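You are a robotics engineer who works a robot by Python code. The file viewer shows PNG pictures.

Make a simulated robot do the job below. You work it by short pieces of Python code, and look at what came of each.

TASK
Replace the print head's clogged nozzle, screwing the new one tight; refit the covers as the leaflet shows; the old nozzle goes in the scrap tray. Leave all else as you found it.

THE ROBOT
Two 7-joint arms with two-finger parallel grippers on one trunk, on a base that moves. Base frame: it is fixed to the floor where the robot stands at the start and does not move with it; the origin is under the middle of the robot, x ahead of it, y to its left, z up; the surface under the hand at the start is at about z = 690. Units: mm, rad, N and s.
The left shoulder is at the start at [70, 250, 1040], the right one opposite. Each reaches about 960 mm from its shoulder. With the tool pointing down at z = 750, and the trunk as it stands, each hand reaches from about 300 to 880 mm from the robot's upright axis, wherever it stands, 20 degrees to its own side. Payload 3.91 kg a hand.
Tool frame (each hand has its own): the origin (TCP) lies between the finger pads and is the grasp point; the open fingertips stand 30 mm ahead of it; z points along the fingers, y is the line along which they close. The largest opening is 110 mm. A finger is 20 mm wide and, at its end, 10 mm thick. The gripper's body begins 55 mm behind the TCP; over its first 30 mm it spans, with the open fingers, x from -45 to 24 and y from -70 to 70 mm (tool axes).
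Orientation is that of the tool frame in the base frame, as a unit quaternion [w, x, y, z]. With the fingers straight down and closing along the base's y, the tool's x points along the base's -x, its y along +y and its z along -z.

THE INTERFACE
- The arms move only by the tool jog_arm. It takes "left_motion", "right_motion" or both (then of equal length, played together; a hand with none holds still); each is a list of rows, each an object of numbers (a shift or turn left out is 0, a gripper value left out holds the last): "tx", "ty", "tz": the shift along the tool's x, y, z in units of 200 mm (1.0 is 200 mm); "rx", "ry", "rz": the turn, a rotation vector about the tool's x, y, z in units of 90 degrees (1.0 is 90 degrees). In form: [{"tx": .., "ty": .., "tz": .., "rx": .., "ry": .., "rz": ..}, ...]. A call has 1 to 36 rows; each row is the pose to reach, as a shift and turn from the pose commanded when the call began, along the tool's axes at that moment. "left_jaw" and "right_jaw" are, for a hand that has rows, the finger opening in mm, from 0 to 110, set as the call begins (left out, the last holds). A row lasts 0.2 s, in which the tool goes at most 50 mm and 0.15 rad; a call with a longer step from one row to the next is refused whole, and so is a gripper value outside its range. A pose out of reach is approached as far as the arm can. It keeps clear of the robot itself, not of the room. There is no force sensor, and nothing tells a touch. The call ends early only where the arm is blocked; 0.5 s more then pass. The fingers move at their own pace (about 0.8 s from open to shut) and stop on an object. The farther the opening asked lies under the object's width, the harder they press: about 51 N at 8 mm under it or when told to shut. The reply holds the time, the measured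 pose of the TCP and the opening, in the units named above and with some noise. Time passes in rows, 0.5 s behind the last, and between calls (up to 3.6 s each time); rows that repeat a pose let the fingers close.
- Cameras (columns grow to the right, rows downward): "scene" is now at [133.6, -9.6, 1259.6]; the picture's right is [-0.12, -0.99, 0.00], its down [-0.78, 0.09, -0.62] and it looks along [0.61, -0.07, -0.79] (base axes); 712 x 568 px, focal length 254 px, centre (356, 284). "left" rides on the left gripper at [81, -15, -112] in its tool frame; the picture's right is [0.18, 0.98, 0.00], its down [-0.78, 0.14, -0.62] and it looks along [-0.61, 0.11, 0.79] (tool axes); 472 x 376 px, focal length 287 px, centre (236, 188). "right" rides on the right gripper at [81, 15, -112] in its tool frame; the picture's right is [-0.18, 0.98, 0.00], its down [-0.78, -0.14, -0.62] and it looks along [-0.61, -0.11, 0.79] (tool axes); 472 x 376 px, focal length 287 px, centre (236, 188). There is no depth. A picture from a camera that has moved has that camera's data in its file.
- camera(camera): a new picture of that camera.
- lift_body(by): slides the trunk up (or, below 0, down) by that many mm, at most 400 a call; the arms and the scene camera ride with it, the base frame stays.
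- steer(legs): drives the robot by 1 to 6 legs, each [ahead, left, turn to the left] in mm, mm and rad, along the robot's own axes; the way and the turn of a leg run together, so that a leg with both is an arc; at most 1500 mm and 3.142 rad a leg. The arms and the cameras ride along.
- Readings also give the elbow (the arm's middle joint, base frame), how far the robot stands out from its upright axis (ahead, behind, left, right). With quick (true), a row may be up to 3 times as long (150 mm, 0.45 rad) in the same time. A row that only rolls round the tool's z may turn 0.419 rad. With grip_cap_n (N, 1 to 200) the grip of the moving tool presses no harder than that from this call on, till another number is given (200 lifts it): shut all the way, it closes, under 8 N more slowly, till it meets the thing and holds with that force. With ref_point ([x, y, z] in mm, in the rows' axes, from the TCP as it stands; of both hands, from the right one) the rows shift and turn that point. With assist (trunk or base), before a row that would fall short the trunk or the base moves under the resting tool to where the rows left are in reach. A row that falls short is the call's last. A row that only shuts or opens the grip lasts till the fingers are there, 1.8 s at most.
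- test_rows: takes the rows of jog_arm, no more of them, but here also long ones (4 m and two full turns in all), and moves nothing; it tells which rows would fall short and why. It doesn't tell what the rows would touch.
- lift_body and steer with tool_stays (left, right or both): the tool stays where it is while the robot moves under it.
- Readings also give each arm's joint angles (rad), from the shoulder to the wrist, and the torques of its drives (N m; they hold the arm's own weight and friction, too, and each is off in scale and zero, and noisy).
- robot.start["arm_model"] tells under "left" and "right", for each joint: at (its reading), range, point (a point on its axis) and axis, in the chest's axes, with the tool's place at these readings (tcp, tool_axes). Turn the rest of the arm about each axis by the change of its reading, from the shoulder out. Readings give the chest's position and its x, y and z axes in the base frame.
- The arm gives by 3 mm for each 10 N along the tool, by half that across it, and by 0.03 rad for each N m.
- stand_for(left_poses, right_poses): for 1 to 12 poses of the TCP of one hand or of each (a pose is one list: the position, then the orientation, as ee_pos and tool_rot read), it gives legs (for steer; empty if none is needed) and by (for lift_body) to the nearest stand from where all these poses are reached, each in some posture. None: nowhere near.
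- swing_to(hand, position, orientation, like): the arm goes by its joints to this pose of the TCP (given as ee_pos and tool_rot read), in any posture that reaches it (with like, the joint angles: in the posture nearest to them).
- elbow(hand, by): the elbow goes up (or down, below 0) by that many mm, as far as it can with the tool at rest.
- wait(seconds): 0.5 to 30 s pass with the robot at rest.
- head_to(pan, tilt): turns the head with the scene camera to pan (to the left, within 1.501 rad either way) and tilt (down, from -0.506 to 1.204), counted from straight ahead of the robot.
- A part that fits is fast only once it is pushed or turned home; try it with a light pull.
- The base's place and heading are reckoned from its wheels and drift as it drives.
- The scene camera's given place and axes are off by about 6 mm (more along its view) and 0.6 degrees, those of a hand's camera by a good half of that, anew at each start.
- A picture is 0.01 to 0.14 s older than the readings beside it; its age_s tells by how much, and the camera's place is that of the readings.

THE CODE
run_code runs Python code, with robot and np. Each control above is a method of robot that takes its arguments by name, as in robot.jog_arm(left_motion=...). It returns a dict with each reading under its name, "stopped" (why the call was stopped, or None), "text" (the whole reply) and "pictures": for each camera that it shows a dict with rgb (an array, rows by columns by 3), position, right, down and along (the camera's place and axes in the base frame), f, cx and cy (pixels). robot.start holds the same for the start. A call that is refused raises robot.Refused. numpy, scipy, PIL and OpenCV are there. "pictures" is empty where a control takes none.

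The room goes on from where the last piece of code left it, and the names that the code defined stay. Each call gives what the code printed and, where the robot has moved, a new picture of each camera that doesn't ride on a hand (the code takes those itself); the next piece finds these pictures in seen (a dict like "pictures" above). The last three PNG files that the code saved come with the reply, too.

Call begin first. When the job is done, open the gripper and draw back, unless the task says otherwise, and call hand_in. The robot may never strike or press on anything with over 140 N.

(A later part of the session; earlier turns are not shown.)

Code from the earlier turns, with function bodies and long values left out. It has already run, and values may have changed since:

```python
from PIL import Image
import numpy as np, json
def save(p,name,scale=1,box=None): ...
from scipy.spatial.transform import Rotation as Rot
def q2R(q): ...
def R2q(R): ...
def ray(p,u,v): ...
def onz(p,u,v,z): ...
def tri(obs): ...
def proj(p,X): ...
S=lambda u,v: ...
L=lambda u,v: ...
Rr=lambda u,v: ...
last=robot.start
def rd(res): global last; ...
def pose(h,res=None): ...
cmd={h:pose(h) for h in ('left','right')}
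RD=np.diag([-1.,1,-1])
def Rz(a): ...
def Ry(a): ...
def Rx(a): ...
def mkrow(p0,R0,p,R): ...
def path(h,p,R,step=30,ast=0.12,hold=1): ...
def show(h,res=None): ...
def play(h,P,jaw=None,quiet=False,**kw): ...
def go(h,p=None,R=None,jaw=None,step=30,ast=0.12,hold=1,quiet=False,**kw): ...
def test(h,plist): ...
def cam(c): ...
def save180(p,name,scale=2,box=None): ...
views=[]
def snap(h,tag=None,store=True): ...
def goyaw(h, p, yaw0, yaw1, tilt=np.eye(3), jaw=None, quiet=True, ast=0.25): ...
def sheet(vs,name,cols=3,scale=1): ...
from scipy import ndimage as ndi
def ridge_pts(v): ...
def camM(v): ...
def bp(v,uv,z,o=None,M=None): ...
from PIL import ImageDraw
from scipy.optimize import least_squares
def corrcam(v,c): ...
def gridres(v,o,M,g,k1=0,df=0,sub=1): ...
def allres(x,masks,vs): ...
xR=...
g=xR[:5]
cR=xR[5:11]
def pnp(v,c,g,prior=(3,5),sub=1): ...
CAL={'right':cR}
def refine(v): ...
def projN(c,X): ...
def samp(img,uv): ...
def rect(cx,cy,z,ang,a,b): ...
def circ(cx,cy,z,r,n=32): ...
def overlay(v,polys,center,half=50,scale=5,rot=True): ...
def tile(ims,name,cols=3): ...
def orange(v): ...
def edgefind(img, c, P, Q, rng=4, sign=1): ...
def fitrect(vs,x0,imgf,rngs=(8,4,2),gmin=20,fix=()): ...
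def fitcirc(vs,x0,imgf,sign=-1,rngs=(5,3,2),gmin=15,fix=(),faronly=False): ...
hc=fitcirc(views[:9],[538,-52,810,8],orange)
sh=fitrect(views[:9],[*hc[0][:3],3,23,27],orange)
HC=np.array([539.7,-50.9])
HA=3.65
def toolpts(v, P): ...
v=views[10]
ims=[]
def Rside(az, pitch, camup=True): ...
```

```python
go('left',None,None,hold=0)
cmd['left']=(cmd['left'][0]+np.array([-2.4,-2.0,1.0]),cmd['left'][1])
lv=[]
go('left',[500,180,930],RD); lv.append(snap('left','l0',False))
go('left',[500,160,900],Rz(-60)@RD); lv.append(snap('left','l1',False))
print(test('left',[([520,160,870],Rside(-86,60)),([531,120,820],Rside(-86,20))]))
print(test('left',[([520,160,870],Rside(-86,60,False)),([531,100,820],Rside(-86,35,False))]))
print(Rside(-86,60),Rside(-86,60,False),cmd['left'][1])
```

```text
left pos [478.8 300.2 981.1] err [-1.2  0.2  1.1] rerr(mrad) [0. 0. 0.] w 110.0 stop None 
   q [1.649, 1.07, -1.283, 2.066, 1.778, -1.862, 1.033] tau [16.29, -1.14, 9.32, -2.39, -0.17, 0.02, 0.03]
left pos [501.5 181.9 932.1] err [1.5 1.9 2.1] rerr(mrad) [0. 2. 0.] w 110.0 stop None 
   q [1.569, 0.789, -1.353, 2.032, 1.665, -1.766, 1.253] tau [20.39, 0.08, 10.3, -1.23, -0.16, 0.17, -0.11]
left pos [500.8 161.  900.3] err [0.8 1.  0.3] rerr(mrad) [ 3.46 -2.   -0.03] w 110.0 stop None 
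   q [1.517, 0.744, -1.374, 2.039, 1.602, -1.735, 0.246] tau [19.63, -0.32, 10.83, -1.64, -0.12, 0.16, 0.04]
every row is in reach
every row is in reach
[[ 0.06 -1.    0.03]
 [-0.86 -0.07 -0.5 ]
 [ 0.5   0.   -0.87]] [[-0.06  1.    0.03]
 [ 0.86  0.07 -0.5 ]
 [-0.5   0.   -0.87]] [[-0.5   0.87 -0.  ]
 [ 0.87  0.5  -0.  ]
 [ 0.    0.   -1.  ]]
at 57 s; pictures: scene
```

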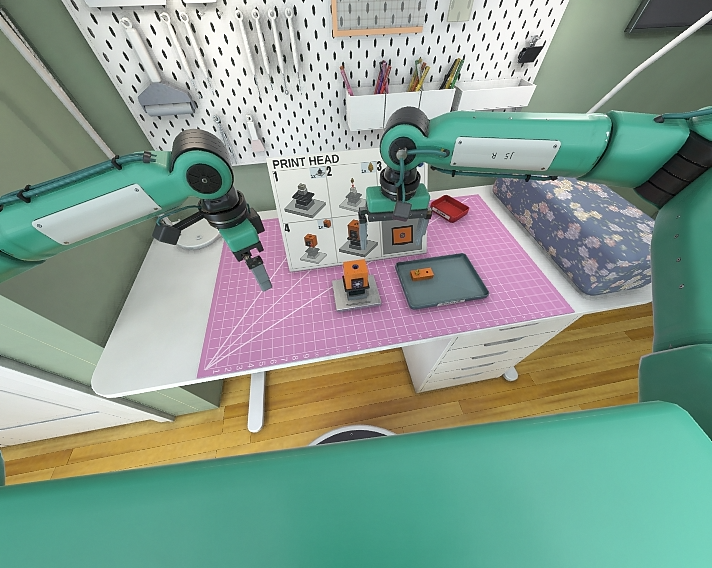

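```python
go('left',[510,150,880],Rside(-86,65,False)); lv.append(snap('left','l2',False))
go('left',[525,120,850],Rside(-86,48,False)); lv.append(snap('left','l3',False))
LOBS=(np.array([532,75,830.]),Rside(-86,36,False))
go('left',*LOBS); lv.append(snap('left','l4',False))
sheet(lv,'a.png'); save180(lv[-1],'b.png',2.5)
```

```text
left pos [512.6 153.5 880.5] err [2.6 3.5 0.5] rerr(mrad) [-1.35 -3.3   0.43] w 110.0 stop None 
   q [1.312, 0.901, -1.23, 2.059, 1.646, -1.356, -0.38] tau [18.87, 1.98, 10.46, 0.5, -0.05, 0.49, 0.0]
left pos [526.9 123.1 848.5] err [ 1.9  3.1 -1.5] rerr(mrad) [-0.73 -4.95  0.27] w 110.0 stop None 
   q [1.159, 0.916, -1.199, 2.014, 1.705, -1.054, -0.534] tau [18.85, 3.32, 10.42, 0.11, 0.01, 0.61, 0.13]
left pos [535.3  77.2 829.3] err [ 3.3  2.2 -0.7] rerr(mrad) [ 2.42  3.13 -1.51] w 110.0 stop None 
   q [1.031, 0.843, -1.161, 1.967, 1.744, -0.873, -0.632] tau [18.89, 3.21, 10.7, 2.16, 0.2, 0.78, 0.04]
at 62 s; pictures: scene, a.png, b.png
```

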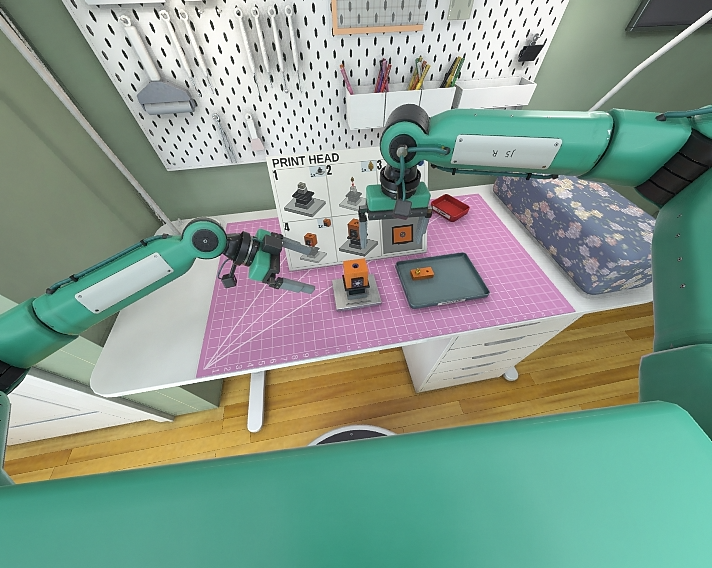

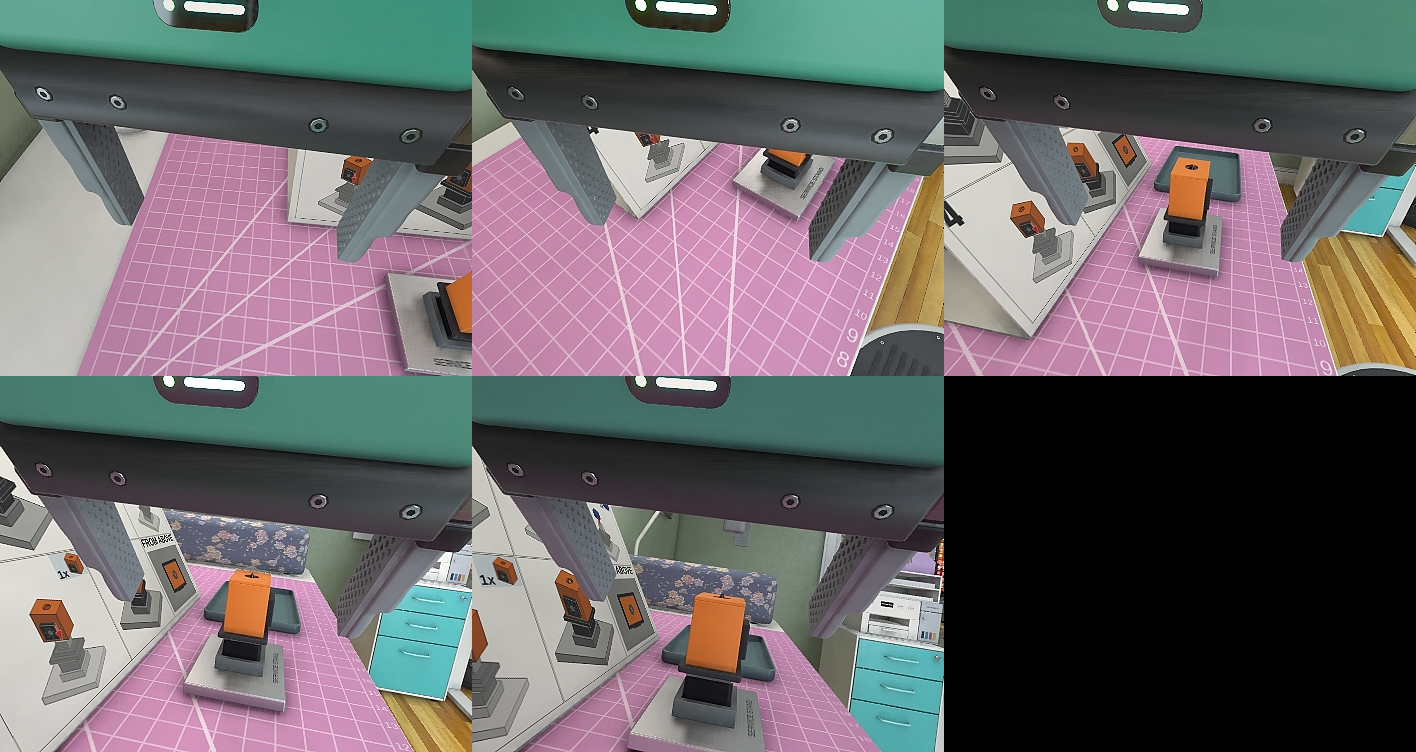

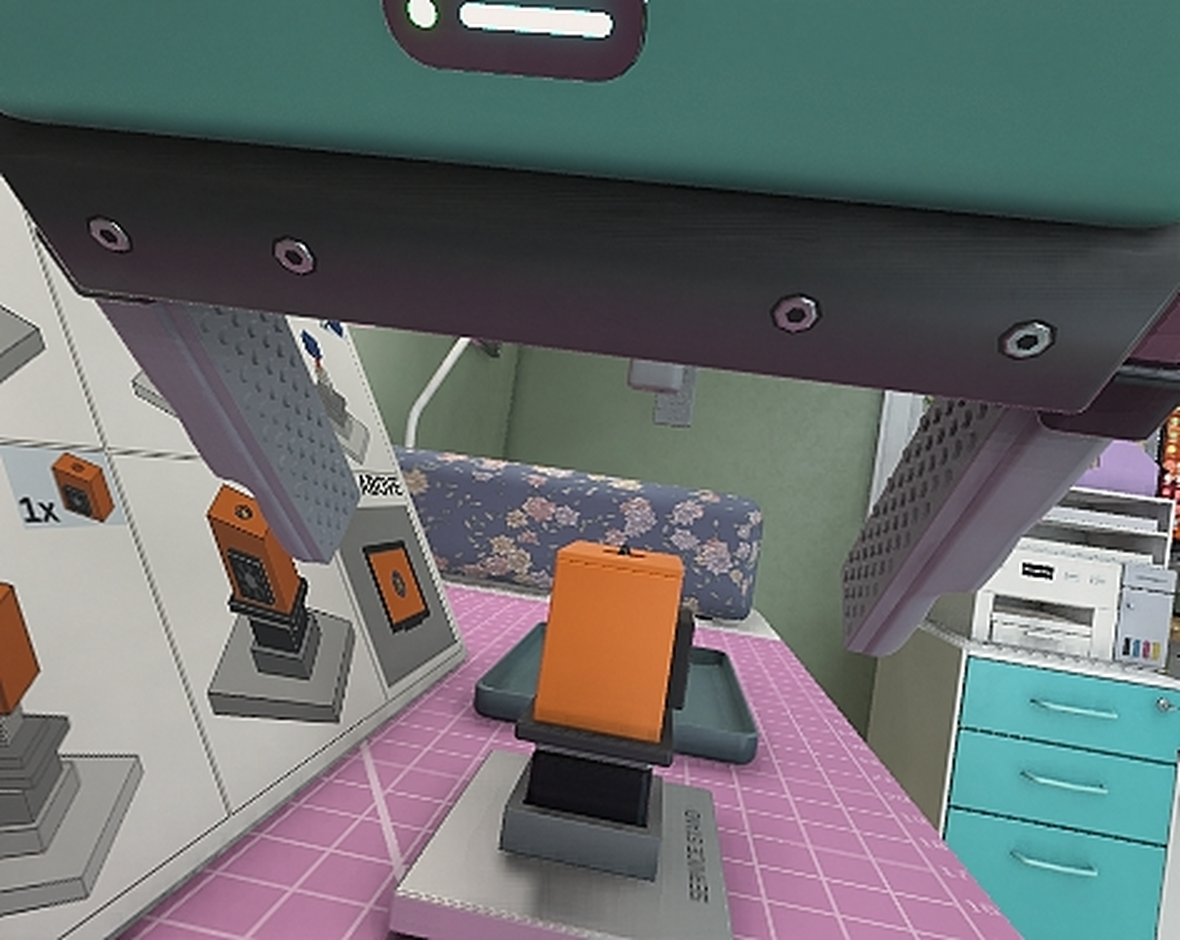

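```python
cmd['left']=(cmd['left'][0]+np.array([2.2,2.4,0]),cmd['left'][1]); LOBS=cmd['left']
for v in lv: v['rp']=ridge_pts(v)
c=np.zeros(6)
for th in (7,4,2,1.5):
    ms=[]
    for v in lv:
        r_,g_,_=gridres(v,*corrcam(v,c),g); ms.append(g_&(np.abs(r_)<th))
    sol=least_squares(lambda c:np.concatenate([gridres(v,*corrcam(v,c),g)[0][m] for v,m in zip(lv,ms)]),c,loss='soft_l1',f_scale=.5);c=sol.x
    print(c,np.sqrt(np.mean(sol.fun**2)))
CAL['left']=c
for v in lv: refine(v); print(v['d'],v['e'])
go('right',[*HC,900],Rz(HA)@RD)
go('right',[*HC,845],None,jaw=80)
vl=refine(snap('left',store=False)); vr=refine(snap('right','over'))
print(vr['d'],vr['tcp'],vl['d'])
def tp(v,P): return np.asarray(P,float)@v['R'].T+v['tcp_t']
def fing(v,zt=30):
    w=v['w']/2
    return [tp(v,[[10,s*w,zt],[-10,s*w,zt],[-10,s*w,0],[10,s*w,0]]) for s in (1,-1)]+[tp(v,[[10,s*w,zt],[-10,s*w,zt],[-10,s*(w+10),zt],[10,s*(w+10),zt]]) for s in (1,-1)]
overlay(vl,[rect(*HC,808,HA,21,27),rect(*HC,753,HA,21,27)]+fing(vr),np.r_[HC,795],half=70,scale=7).save('a.png')
save180(vr,'b.png')
```

```text
[ 0.72  2.48  4.31  6.62 -2.77  0.22] 0.8293955274297862
[ 0.72  2.52  4.3   6.71 -2.78  0.19] 0.7874531885127573
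[ 0.89  2.57  4.25  6.81 -3.15  0.01] 0.7415783949968825
[ 1.13  2.14  3.98  5.64 -3.69 -0.16] 0.6753711621378653
[ 0.21 -2.38 -0.11  3.34  0.21 -0.16] 0.15504510461385107
[-0.8   0.69 -1.44 -0.75 -5.42 -1.28] 0.15300082938946785
[-0.18 -1.02 -1.69 -3.52 -4.38  0.92] 0.1902258251306863
[-0.86 -0.95  0.12 -4.45 -3.62  1.57] 0.20513131439941676
[-1.7  -1.43 -1.63 -2.55  0.09  2.31] 0.21278344881254513
right pos [537.4 -50.6 899.2] err [-2.3  0.3 -0.8] rerr(mrad) [-1.87 -4.06 -1.72] w 110.0 stop None 
   q [1.747, 0.454, -1.653, 1.813, -1.426, 1.529, -1.855] tau [26.27, 1.0, 10.48, -0.59, 0.08, 0.19, 0.03]
right pos [540.7 -51.5 844.1] err [ 1.  -0.6 -0.9] rerr(mrad) [-3.87 -4.12 -1.72] w 80.0 stop None 
   q [1.681, 0.45, -1.714, 1.815, -1.504, 1.456, -1.854] tau [27.65, 1.87, 10.54, -0.35, 0.2, 0.34, 0.05]
[ 0.44  0.61  1.06 -2.39 -1.09 -0.58] [540.7 -52.6 845.1] [-1.69 -1.4  -1.69 -2.48 -0.02  2.42]
at 66 s; pictures: scene, a.png, b.png
```

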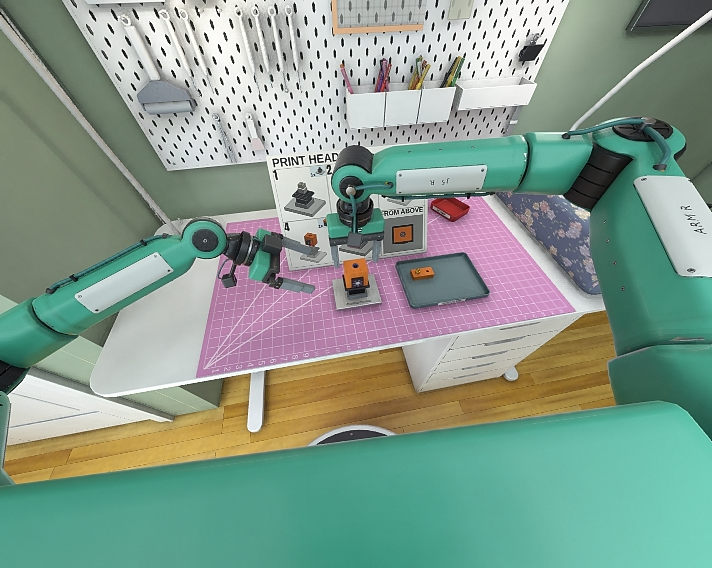

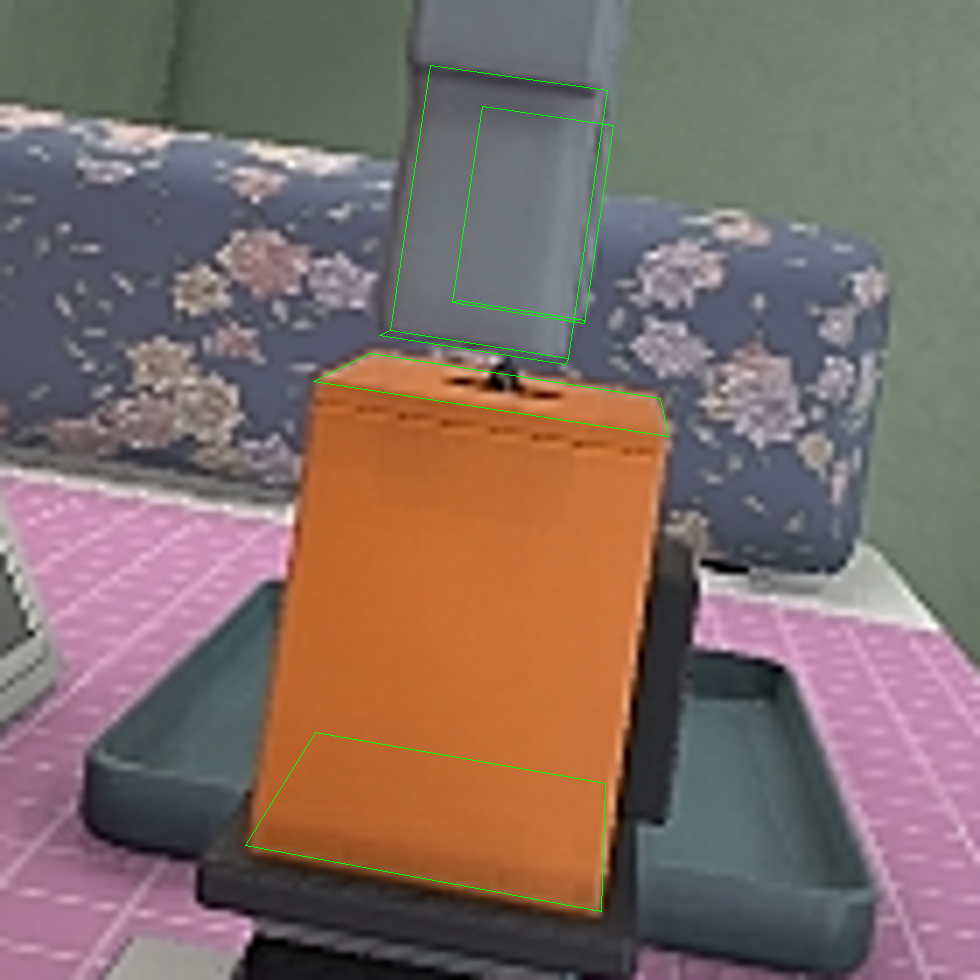

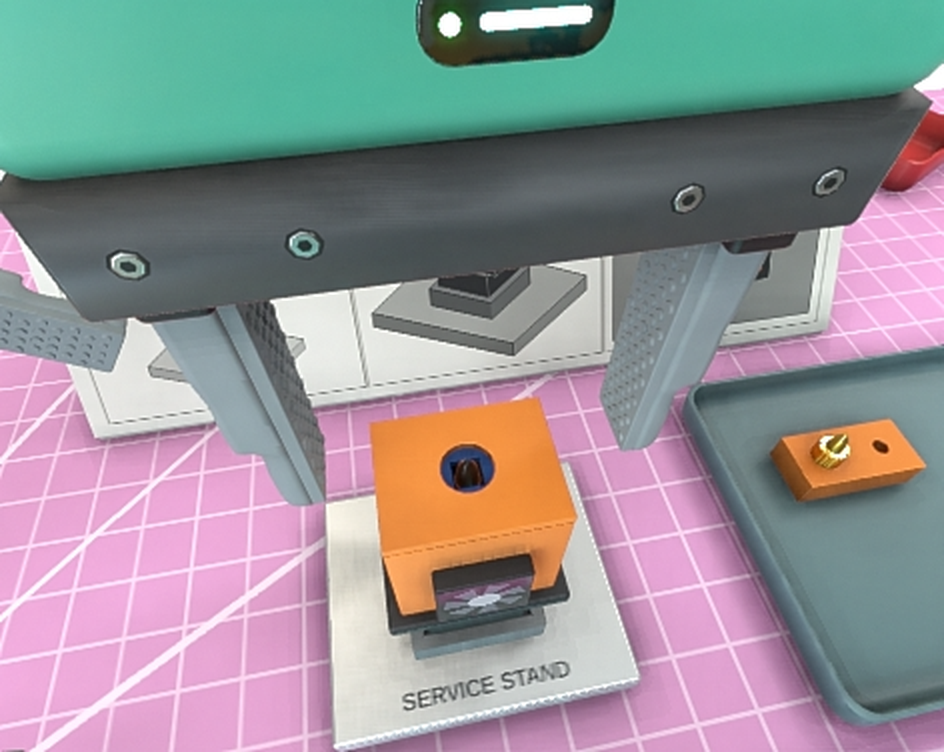

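```python
for v in views[:16]:
    o,M=camM(v); print(v['tag'],v['R'].T@(o-v['tcp']),(v['R'].T@M[:,2]*1000))
def camtool(h):
    vs=[v for v in (views if h=='right' else lv) if v['hand']==h]
    os=np.mean([v['R'].T@(camM(v)[0]-v['tcp']) for v in vs],0)
    Ms=Rot.from_matrix([v['R'].T@camM(v)[1] for v in vs]).mean().as_matrix()
    c=CAL[h]; o=os+Ms@c[:3]; M=Ms@Rot.from_rotvec(c[3:]/1000).as_matrix()
    return dict(position=o,right=M[:,0],down=M[:,1],along=M[:,2],f=287.1,cx=236.,cy=188.)
CT={h:camtool(h) for h in CAL}; print(CT)
def tv(v): return dict(CT[v['hand']],rgb=v['rgb'])
ims=[]
for v in (vr,vl):
  for sy in (1,-1):
    w=v['w']/2
    P=np.array([[10,w*sy,30],[-10,w*sy,30],[-10,w*sy,0],[10,w*sy,0]])
    ims.append(overlay(tv(v),[P],P[:2].mean(0),half=40,scale=7))
tile(ims,'a.png',2)
```

```text
y0 [  80.15   13.45 -111.53] [-608.05 -110.85  786.04]
y30 [  81.55   13.21 -112.75] [-604.5  -107.64  789.22]
y60 [  81.39   13.06 -112.33] [-606.32 -109.94  787.57]
y-45 [  81.16   15.26 -113.14] [-605.02 -110.95  788.34]
y-90 [  80.97   14.65 -112.18] [-604.66 -108.53  789.12]
y-135 [  81.96   14.31 -112.74] [-604.28 -109.44  789.23]
y-180 [  82.1   14.4 -111.4] [-605.9 -109.3  787.9]
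y-225 [  82.28   15.34 -113.08] [-605.76 -110.66  787.91]
y-180 [  82.01   14.19 -113.16] [-607.39 -107.25  787.04]
y-90 [  81.37   15.01 -112.77] [-604.78 -110.97  788.63]
t0 [  80.13   15.2  -114.34] [-605.22 -110.24  788.36]
t1 [  79.72   14.21 -112.33] [-607.23 -111.79  786.62]
t2 [  81.82   13.58 -113.16] [-605.05 -108.49  788.77]
t3 [  80.17   16.71 -112.77] [-605.78 -110.92  787.94]
t4 [  81.05   15.48 -111.91] [-605.8  -110.08  787.99]
over [  80.34   13.77 -111.17] [-604.36 -105.78  789.69]
{'right': {'position': array([  81.74,   15.23, -111.91]), 'right': array([-0.19,  0.98, -0.  ]), 'down': array([-0.78, -0.15, -0.61]), 'along': array([-0.6 , -0.11,  0.79]), 'f': 287.1, 'cx': 236.0, 'cy': 188.0}, 'left': {'position': array([  77.32,  -12.87, -110.13]), 'right': array([0.18, 0.98, 0.  ]), 'down': array([-0.78,  0.14, -0.61]), 'along': array([-0.6 ,  0.1 ,  0.79]), 'f': 287.1, 'cx': 236.0, 'cy': 188.0}}
at 66 s; pictures: a.png
```

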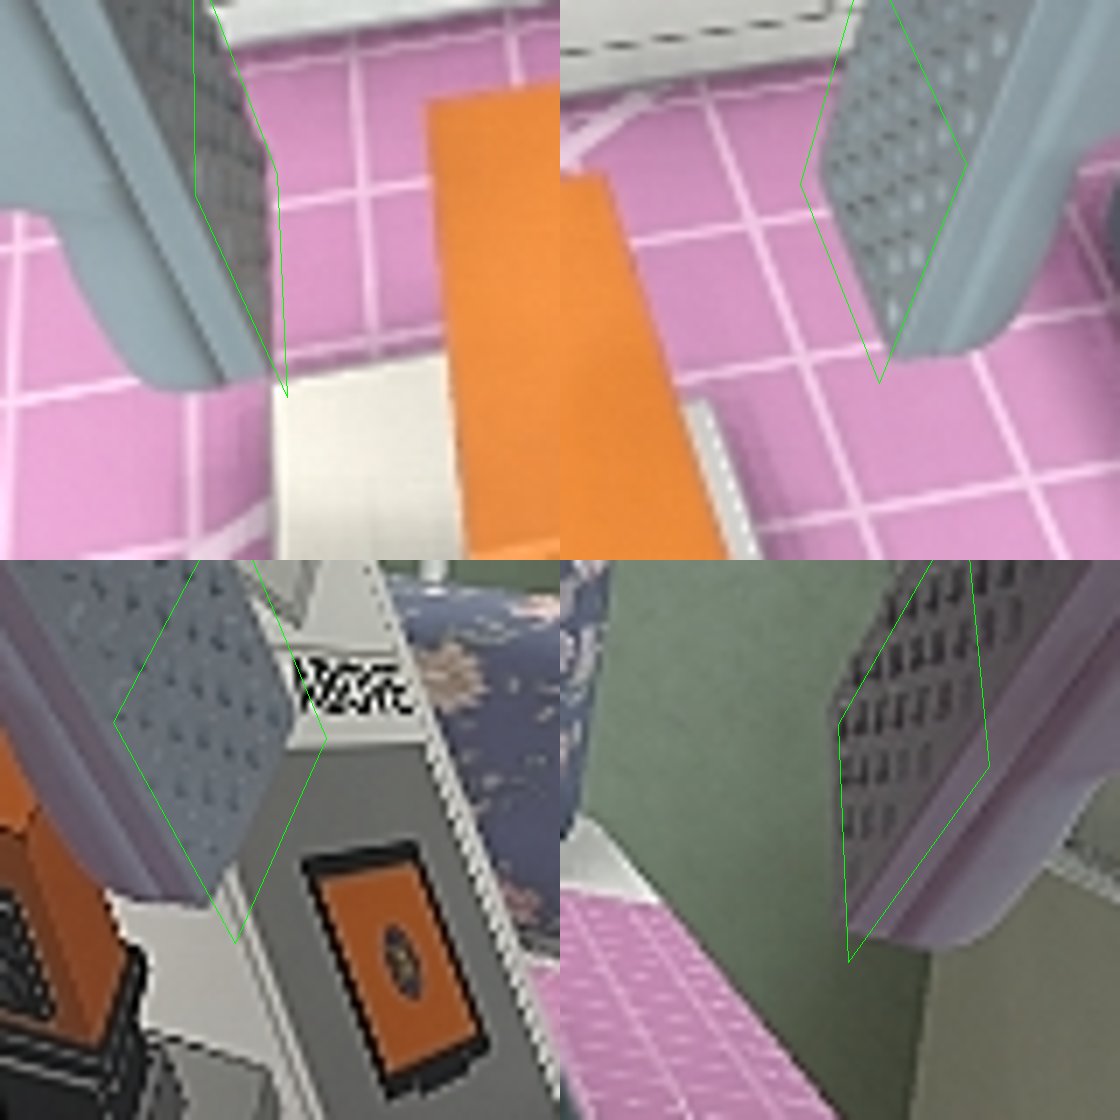

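```python
def refine(v):
    h=v['hand']
    d,e,(o,M)=pnp(v,CAL[h],g,prior=(1.0,2.5))
    v['d']=d; v['e']=e
    v['c']=dict(position=o,right=M[:,0],down=M[:,1],along=M[:,2],f=v['f'],cx=v['cx'],cy=v['cy'],rgb=v['rgb'])
    ct=CT[h]; Mt=np.c_[ct['right'],ct['down'],ct['along']]
    v['R_t']=M@Mt.T; v['tcp_t']=o-v['R_t']@ct['position']
    return v
def tp(v,P): return np.asarray(P,float)@v['R_t'].T+v['tcp_t']
def look(h='right',tag=None,pr=True):
    v=refine(snap(h,tag,store=(h=='right')))
    v['cmd']=cmd[h]
    if pr: print(h,'true tcp',v['tcp_t'],'true-cmd',v['tcp_t']-cmd[h][0],'rot',Rot.from_matrix(v['R_t']@cmd[h][1].T).as_rotvec()*1000,'read-cmd',v['tcp']-cmd[h][0],'w',v['w'],'fit',round(v['e'],2))
    return v
for v in views: refine(v); print(v['tag'],v['tcp_t'],v['tcp'])
go('right',[*HC,800],None,step=15)
vr=look(); vl=look('left')
overlay(vl,[rect(*HC,808,HA,21,27),rect(*HC,753,HA,21,27)]+fing(vr,29),np.r_[HC,795],half=70,scale=7).save('a.png')
save180(vr,'b.png')
```

```text
y0 [538.8  -52.53 879.45] [538.4 -52.1 879.3]
y30 [537.97 -52.29 880.25] [537.4 -52.  880.5]
y60 [538.32 -52.87 880.51] [537.7 -52.3 880.8]
y-45 [537.82 -51.66 879.32] [538.  -52.5 879.3]
y-90 [537.85 -51.85 879.27] [537.8 -52.8 879.5]
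y-135 [538.36 -52.26 879.36] [538.  -52.5 879.2]
y-180 [539.2  -52.83 879.65] [538.5 -52.8 879.5]
y-225 [538.67 -52.71 879.67] [538.  -51.2 879.9]
y-180 [ 520.99 -131.02  900.14] [ 519.9 -130.9  900.6]
y-90 [ 540.48 -180.53  898.84] [ 539.8 -181.2  898. ]
t0 [ 540.23 -180.98  899.39] [ 540.  -181.3  898.2]
t1 [ 540.15 -149.05  889.13] [ 539.  -149.3  889.1]
t2 [ 520.62 -119.6   889.92] [ 521.1 -118.7  890.3]
t3 [ 499.97 -129.47  879.79] [ 499.1 -130.8  880.1]
t4 [ 558.87 -129.74  899.98] [ 558.3 -131.2  899.9]
over [541.76 -52.16 844.58] [540.7 -52.6 845.1]
right pos [540.3 -50.9 798.8] err [ 0.6  0.  -1.2] rerr(mrad) [-3.93 -2.13 -1.72] w 80.0 stop None 
   q [1.616, 0.443, -1.752, 1.806, -1.576, 1.403, -1.845] tau [27.51, 0.95, 10.05, 0.62, 0.06, 0.31, 0.12]
right true tcp [540.71 -50.95 799.67] true-cmd [ 1.01 -0.05 -0.33] rot [-4.56 -2.54  0.91] read-cmd [ 0.4  0.2 -0.9] w 80.0 fit 0.24
left true tcp [532.79  76.83 828.63] true-cmd [-1.41 -0.57 -1.37] rot [-1.2   0.29  1.24] read-cmd [ 0.9  0.  -0.8] w 110.0 fit 0.22
at 68 s; pictures: scene, a.png, b.png
```

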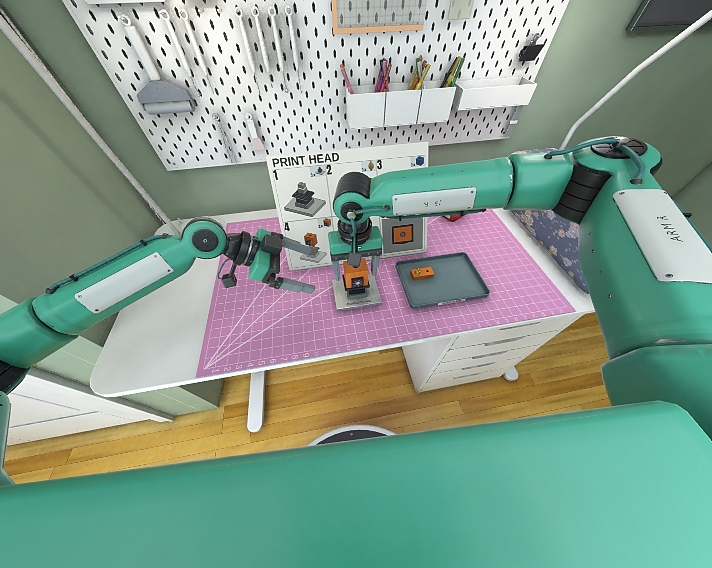

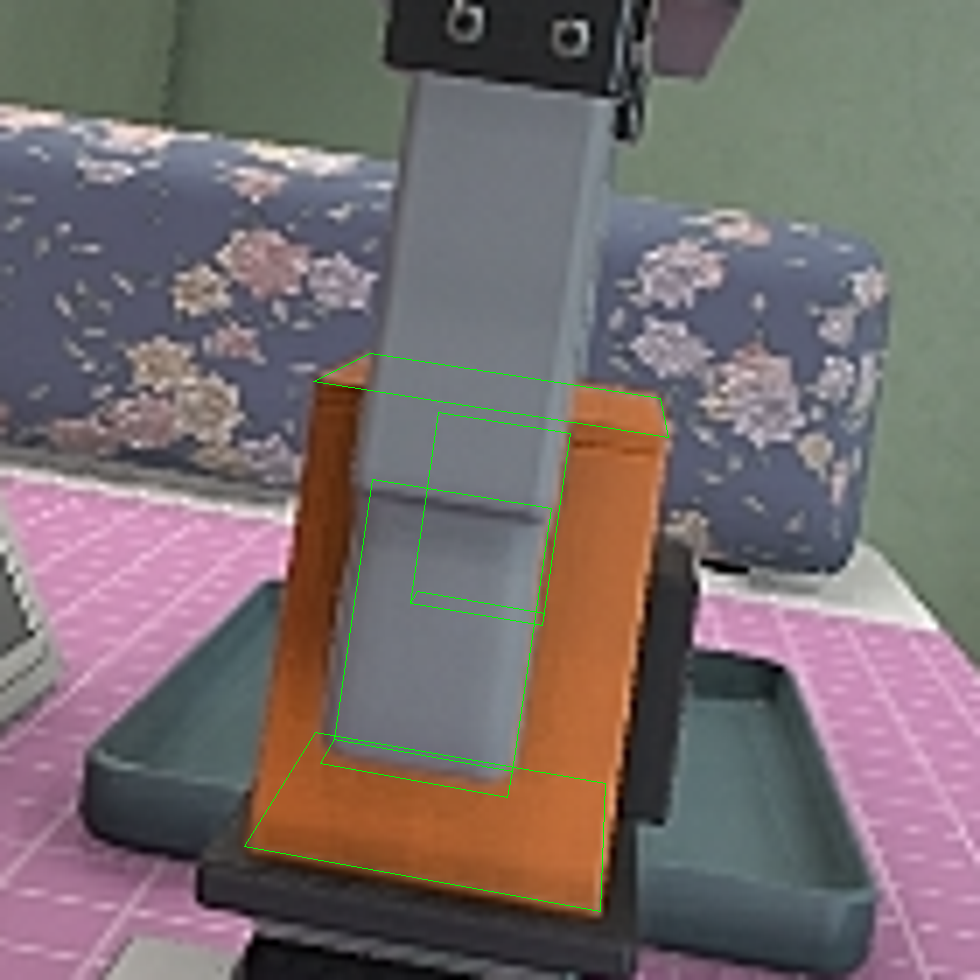

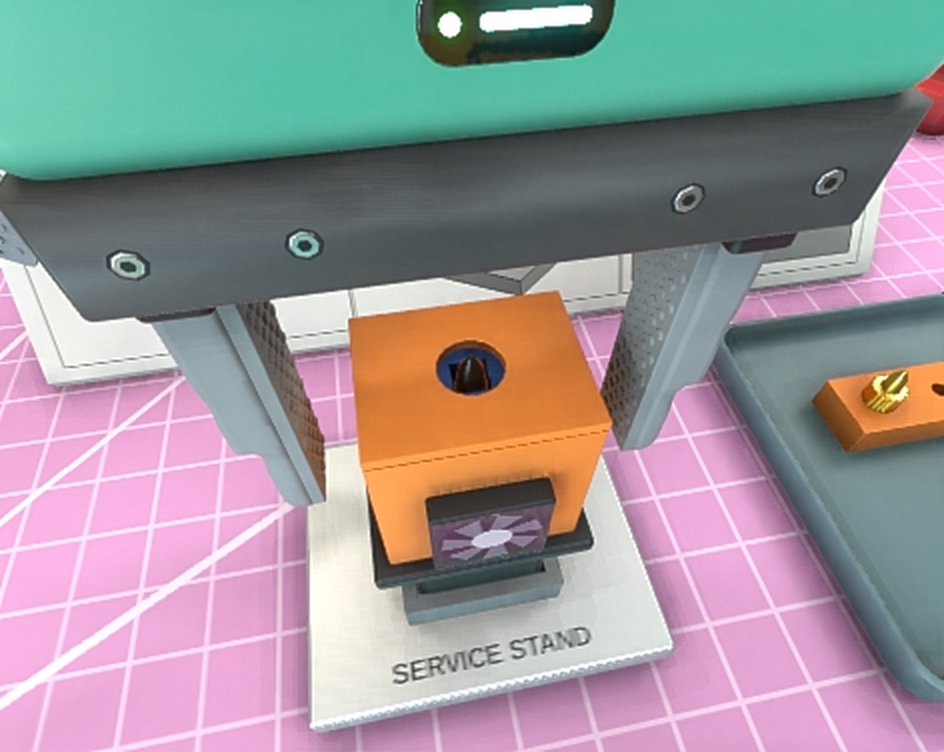

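```python
def shift(h,d,**kw): return go(h,cmd[h][0]+np.array(d,float),None,**kw)
def grip(h,w,n=6,**kw): return play(h,[cmd[h]]*n,jaw=w,**kw)
shift('right',[-0.8,0,0],quiet=True)
grip('right',0,grip_cap_n=40)
v0=look(); l0=look('left',pr=False); SHROUD_GRIP=(cmd['right'],v0)
shift('right',[0,0,5],step=1.5)
v1=look(); l1=look('left',pr=False)
tile([overlay(a,[rect(*HC,808,HA,21,27),rect(*HC,753,HA,21,27)],np.r_[HC,755],half=90,scale=4) for a in (l0,l1)],'a.png')
save180(v1,'b.png')
```

```text
right pos [539.7 -51.1 799.5] err [ 0.8 -0.2 -0.5] rerr(mrad) [ 0.06 -2.   -1.72] w 53.3 stop None 
   q [1.614, 0.443, -1.751, 1.808, -1.576, 1.403, -1.845] tau [26.99, 0.09, 10.53, 0.69, 0.35, 0.07, 0.08]
right true tcp [540.07 -50.71 799.72] true-cmd [ 1.17  0.19 -0.28] rot [-1.84 -0.98  0.84] read-cmd [ 0.8 -0.1 -0.5] w 53.3 fit 0.25
right pos [539.7 -50.9 804.8] err [ 0.8  0.  -0.2] rerr(mrad) [-0.   -0.    0.34] w 53.3 stop None 
   q [1.635, 0.442, -1.766, 1.808, -1.557, 1.393, -1.847] tau [27.43, 0.99, 10.2, 0.25, 0.2, 0.4, 0.06]
right true tcp [540.47 -50.82 804.55] true-cmd [ 1.57  0.08 -0.45] rot [-1.92 -0.21  0.86] read-cmd [ 0.8  0.  -0.1] w 53.3 fit 0.24
at 74 s; pictures: scene, a.png, b.png
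```

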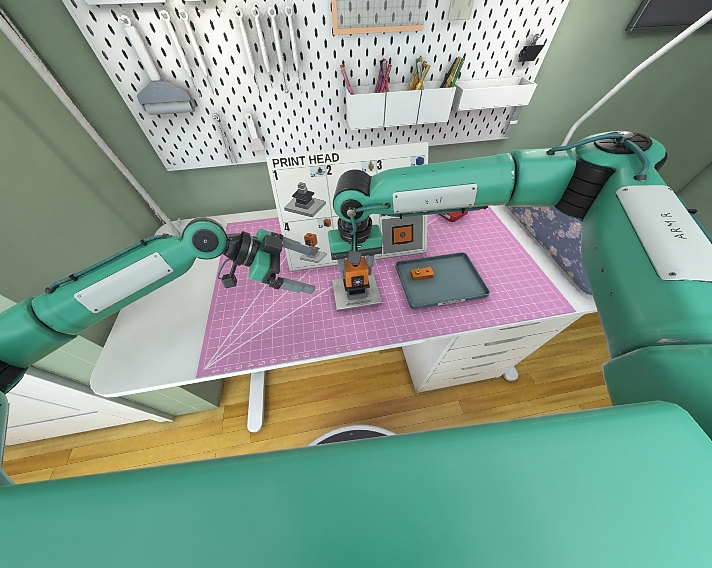

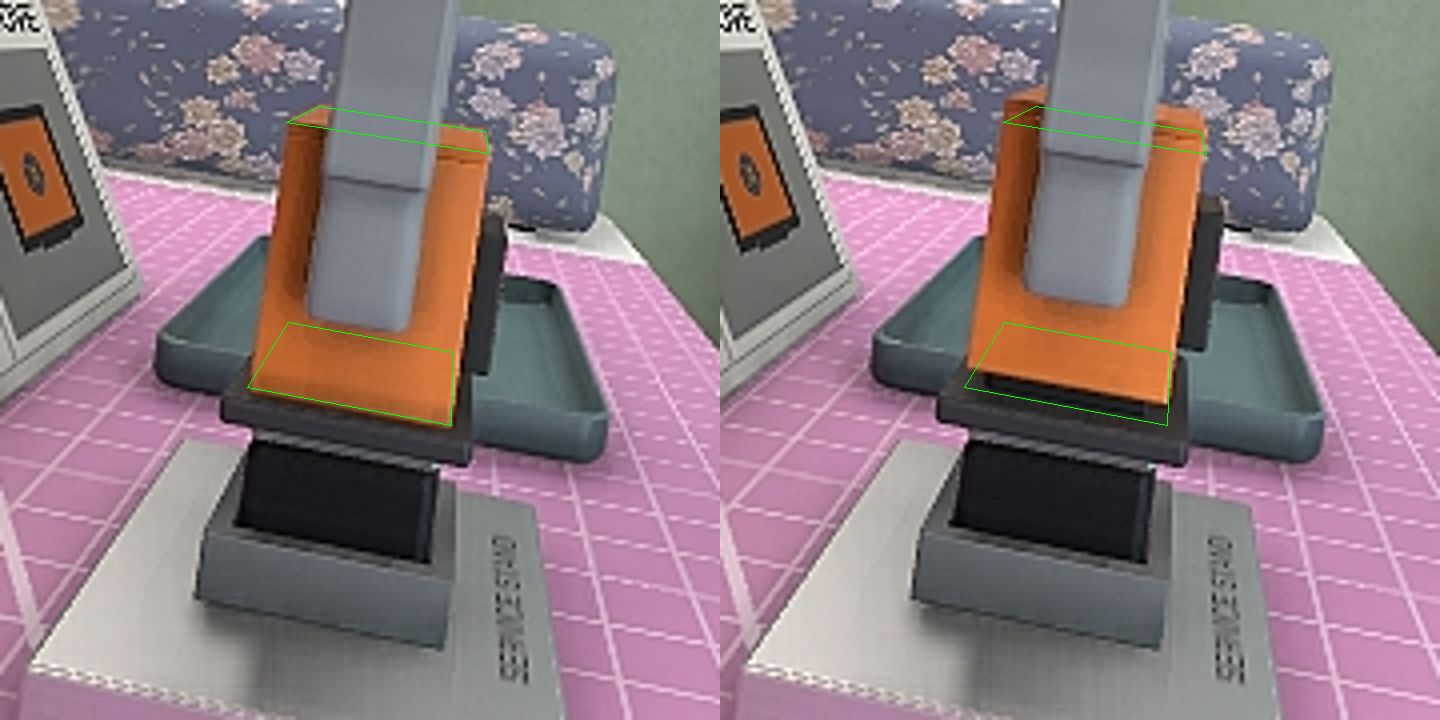

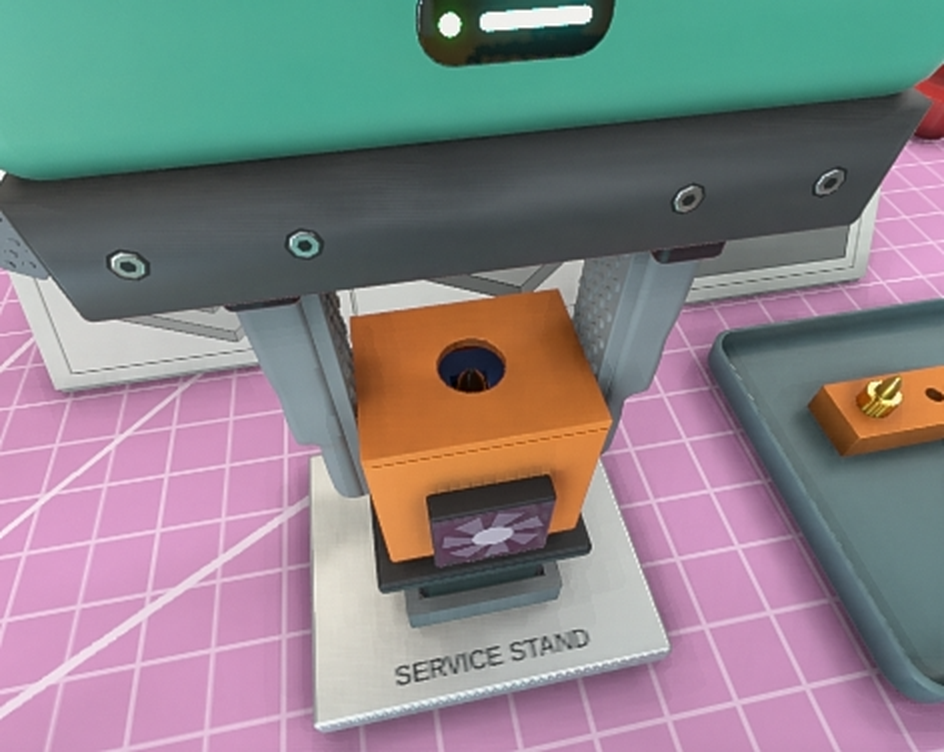

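```python
shift('right',[0,0,20],step=4)
v1=look(); l1=look('left',pr=False)
shift('right',[0,0,60],step=8)
v2=look(); l2=look('left',pr=False)
tile([overlay(a,[],np.r_[HC,775],half=75,scale=5) for a in (l1,l2)],'a.png')
save180(v2,'b.png')
sc=cam('scene'); 
for uv in ((520,280),(575,312),(482,195),(490,293),(540,260),(450,207)): print(uv,onz(sc,*uv,694))
```

```text
right pos [540.6 -52.5 825.2] err [ 1.7 -1.6  0.2] rerr(mrad) [-0.   -0.    0.34] w 53.3 stop None 
   q [1.662, 0.447, -1.744, 1.815, -1.527, 1.421, -1.847] tau [27.49, 0.98, 10.4, -0.28, 0.21, 0.4, 0.1]
right true tcp [539.61 -50.96 824.94] true-cmd [ 0.71 -0.06 -0.06] rot [-1.74 -0.13  0.78] read-cmd [ 1.8 -1.7  0. ] w 53.3 fit 0.23
right pos [539.4 -51.9 884.4] err [ 0.5 -1.  -0.6] rerr(mrad) [-0.   -0.    0.34] w 53.3 stop None 
   q [1.735, 0.454, -1.677, 1.813, -1.44, 1.501, -1.859] tau [27.28, 1.15, 10.39, -1.46, 0.28, 0.29, 0.08]
right true tcp [539.41 -51.09 884.96] true-cmd [ 0.51 -0.19 -0.04] rot [-1.66 -0.24  0.91] read-cmd [ 0.3 -1.2 -0.5] w 53.3 fit 0.22
(520, 280) [ 537.4  -531.63  694.  ]
(575, 312) [ 418.59 -619.37  694.  ]
(482, 195) [ 961.86 -603.89  694.  ]
(490, 293) [ 503.08 -425.39  694.  ]
(540, 260) [ 605.31 -633.33  694.  ]
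(450, 207) [ 900.13 -451.99  694.  ]
at 80 s; pictures: scene, a.png, b.png
```

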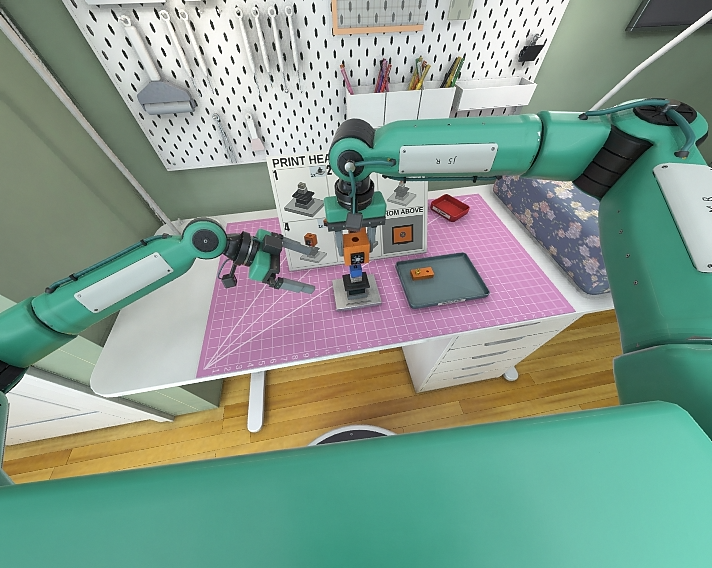

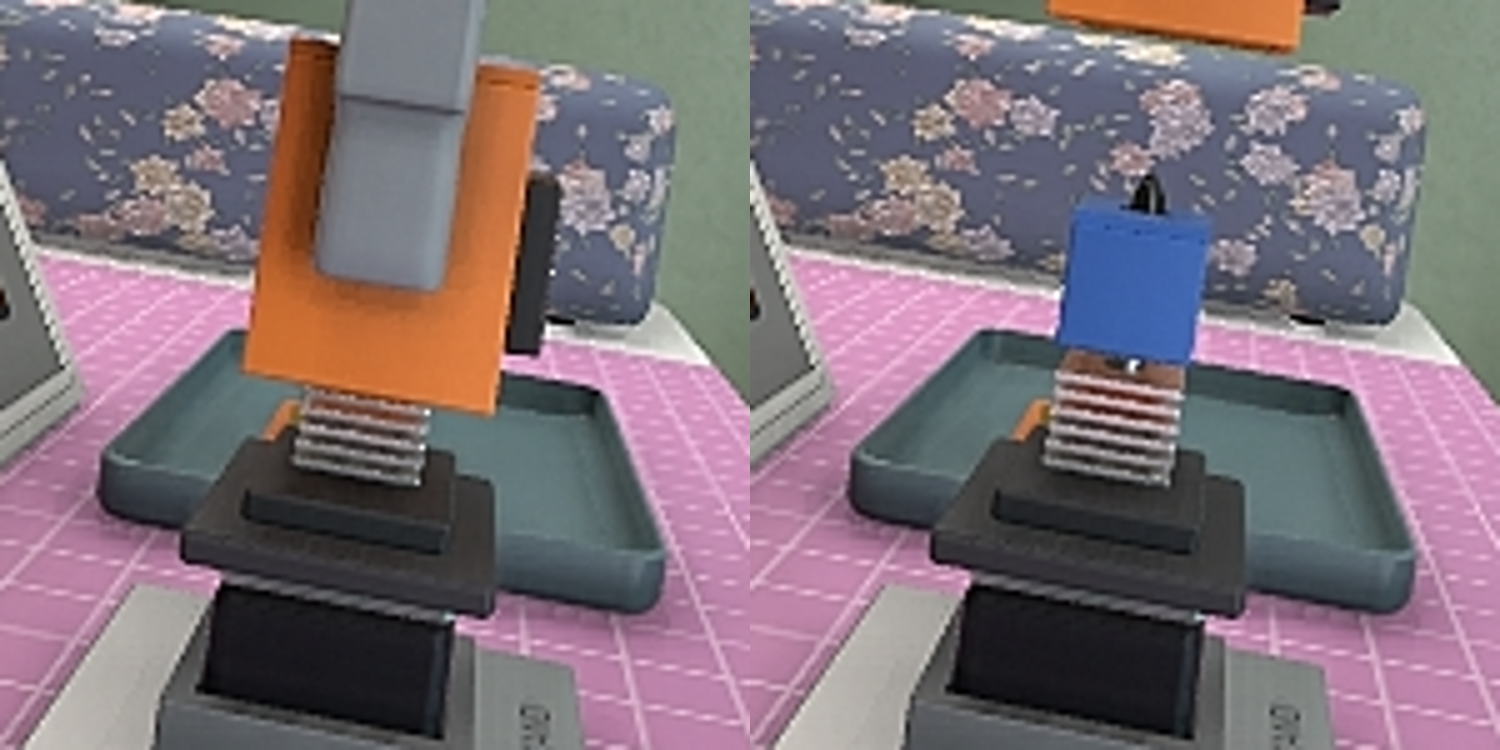

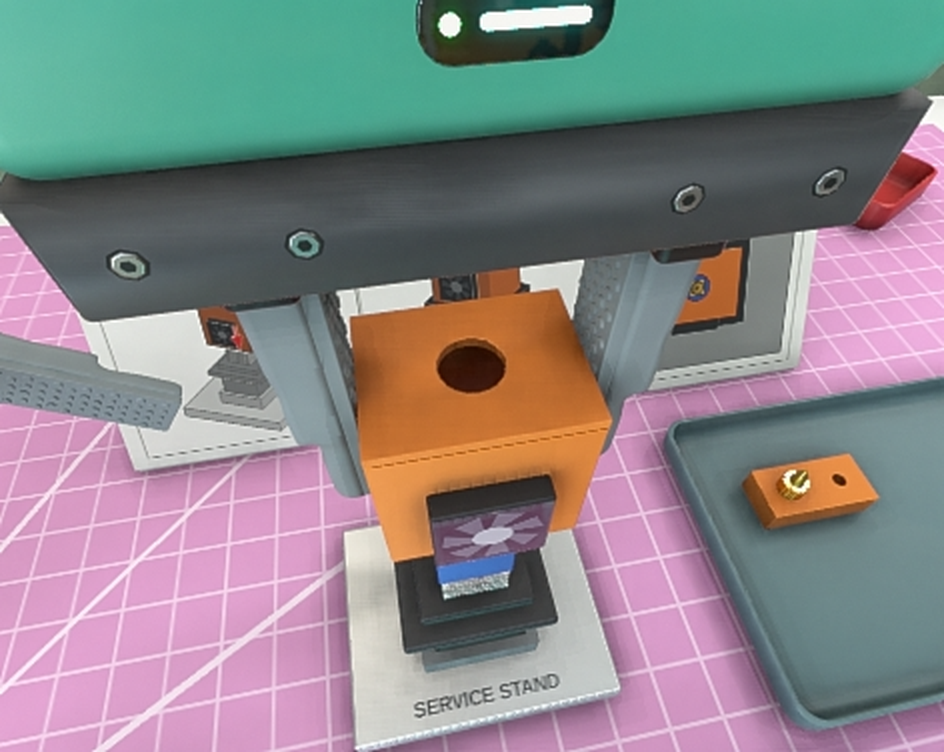

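```python
SP=np.array([520,-490.])
print(test('right',[([*SP,885],cmd['right'][1]),([*SP,741],cmd['right'][1])]))
go('right',[*SP,885],None)
go('right',[*SP,790],None,step=20)
print(last['right_elbow'])
v=look(); save180(v,'b.png')
```

```text
every row is in reach
right pos [ 522.  -491.7  882.1] err [ 2.  -1.7 -2.9] rerr(mrad) [2.   0.06 0.34] w 53.3 stop None 
   q [1.724, 1.347, -1.676, 1.806, -1.529, 1.602, -2.749] tau [17.89, -2.64, 10.71, -0.27, 0.23, 0.38, 0.17]
right pos [ 519.3 -490.9  789.8] err [-0.7 -0.9 -0.2] rerr(mrad) [ 2.06 -1.94  0.34] w 53.3 stop None 
   q [1.56, 1.339, -1.728, 1.799, -1.613, 1.403, -2.742] tau [17.19, 0.91, 9.95, 0.38, 0.05, 0.2, 0.09]
[180.9, -634.3, 1040.0]
right true tcp [ 518.86 -489.49  789.03] true-cmd [-1.14  0.51 -0.97] rot [ 1.27 -0.73  1.81] read-cmd [-0.8 -0.8 -0.4] w 53.3 fit 0.22
at 86 s; pictures: scene, b.png
```

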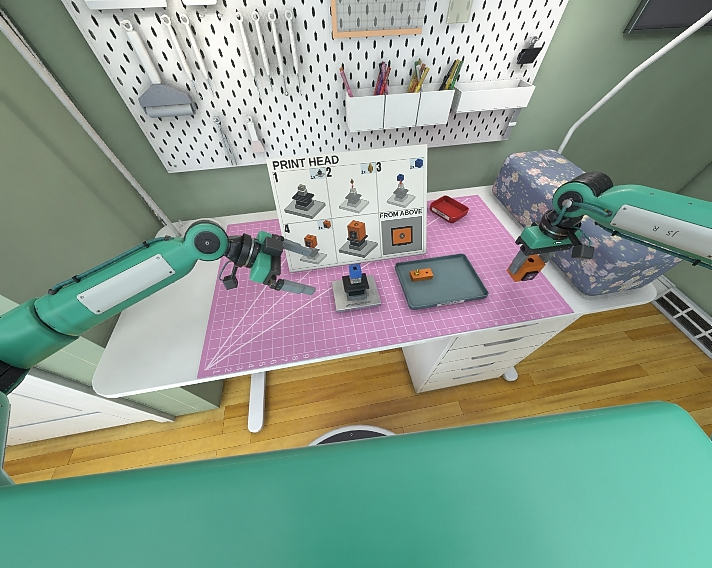

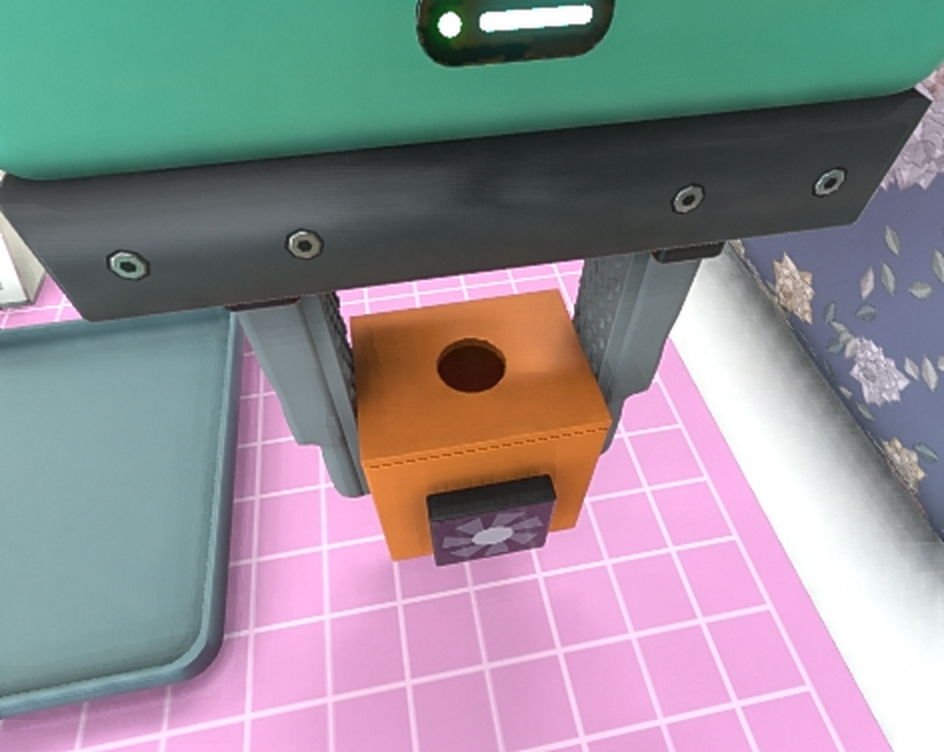

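```python
go('right',[*SP,748],None,step=10)
v=look()
for z in (744,742,741,740):
    go('right',[*SP,z],None,step=2,quiet=True); v=look(); print(last['right_joint torques'])
save180(v,'b.png')
```

```text
right pos [ 519.8 -489.3  747. ] err [-0.2  0.7 -1. ] rerr(mrad) [2.   0.06 0.34] w 53.3 stop None 
   q [1.487, 1.319, -1.752, 1.773, -1.648, 1.314, -2.74] tau [17.53, 2.52, 10.23, 1.22, 0.02, 0.39, 0.14]
right true tcp [ 519.12 -489.42  746.78] true-cmd [-0.88  0.58 -1.22] rot [ 1.51 -0.73  2.1 ] read-cmd [-0.3  0.8 -0.8] w 53.3 fit 0.27
right true tcp [ 519.85 -489.52  742.63] true-cmd [-0.15  0.48 -1.37] rot [ 1.43 -0.17  2.15] read-cmd [-0.3  1.3 -1.1] w 53.3 fit 0.27
[18.75, 2.92, 9.96, 0.11, 0.19, 0.33, 0.07]
right true tcp [ 519.8  -488.94  741.44] true-cmd [-0.2   1.06 -0.56] rot [ 1.31 -0.95  2.31] read-cmd [ 0.7  0.9 -0.3] w 53.3 fit 0.27
[16.9, 2.89, 9.75, 0.66, 0.13, 0.24, 0.04]
right true tcp [ 519.74 -489.01  741.39] true-cmd [-0.26  0.99  0.39] rot [ 0.43 -1.18  2.3 ] read-cmd [0.7 0.8 0.7] w 53.3 fit 0.27
[16.81, 2.92, 9.02, 0.56, 0.03, 0.38, 0.08]
right true tcp [ 519.73 -489.02  741.4 ] true-cmd [-0.27  0.98  1.4 ] rot [ 0.36 -1.13  2.23] read-cmd [0.7 0.8 1.7] w 53.3 fit 0.27
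[15.78, 2.65, 8.45, 0.0, 0.06, 0.34, -0.03]
at 92 s; pictures: scene, b.png
```

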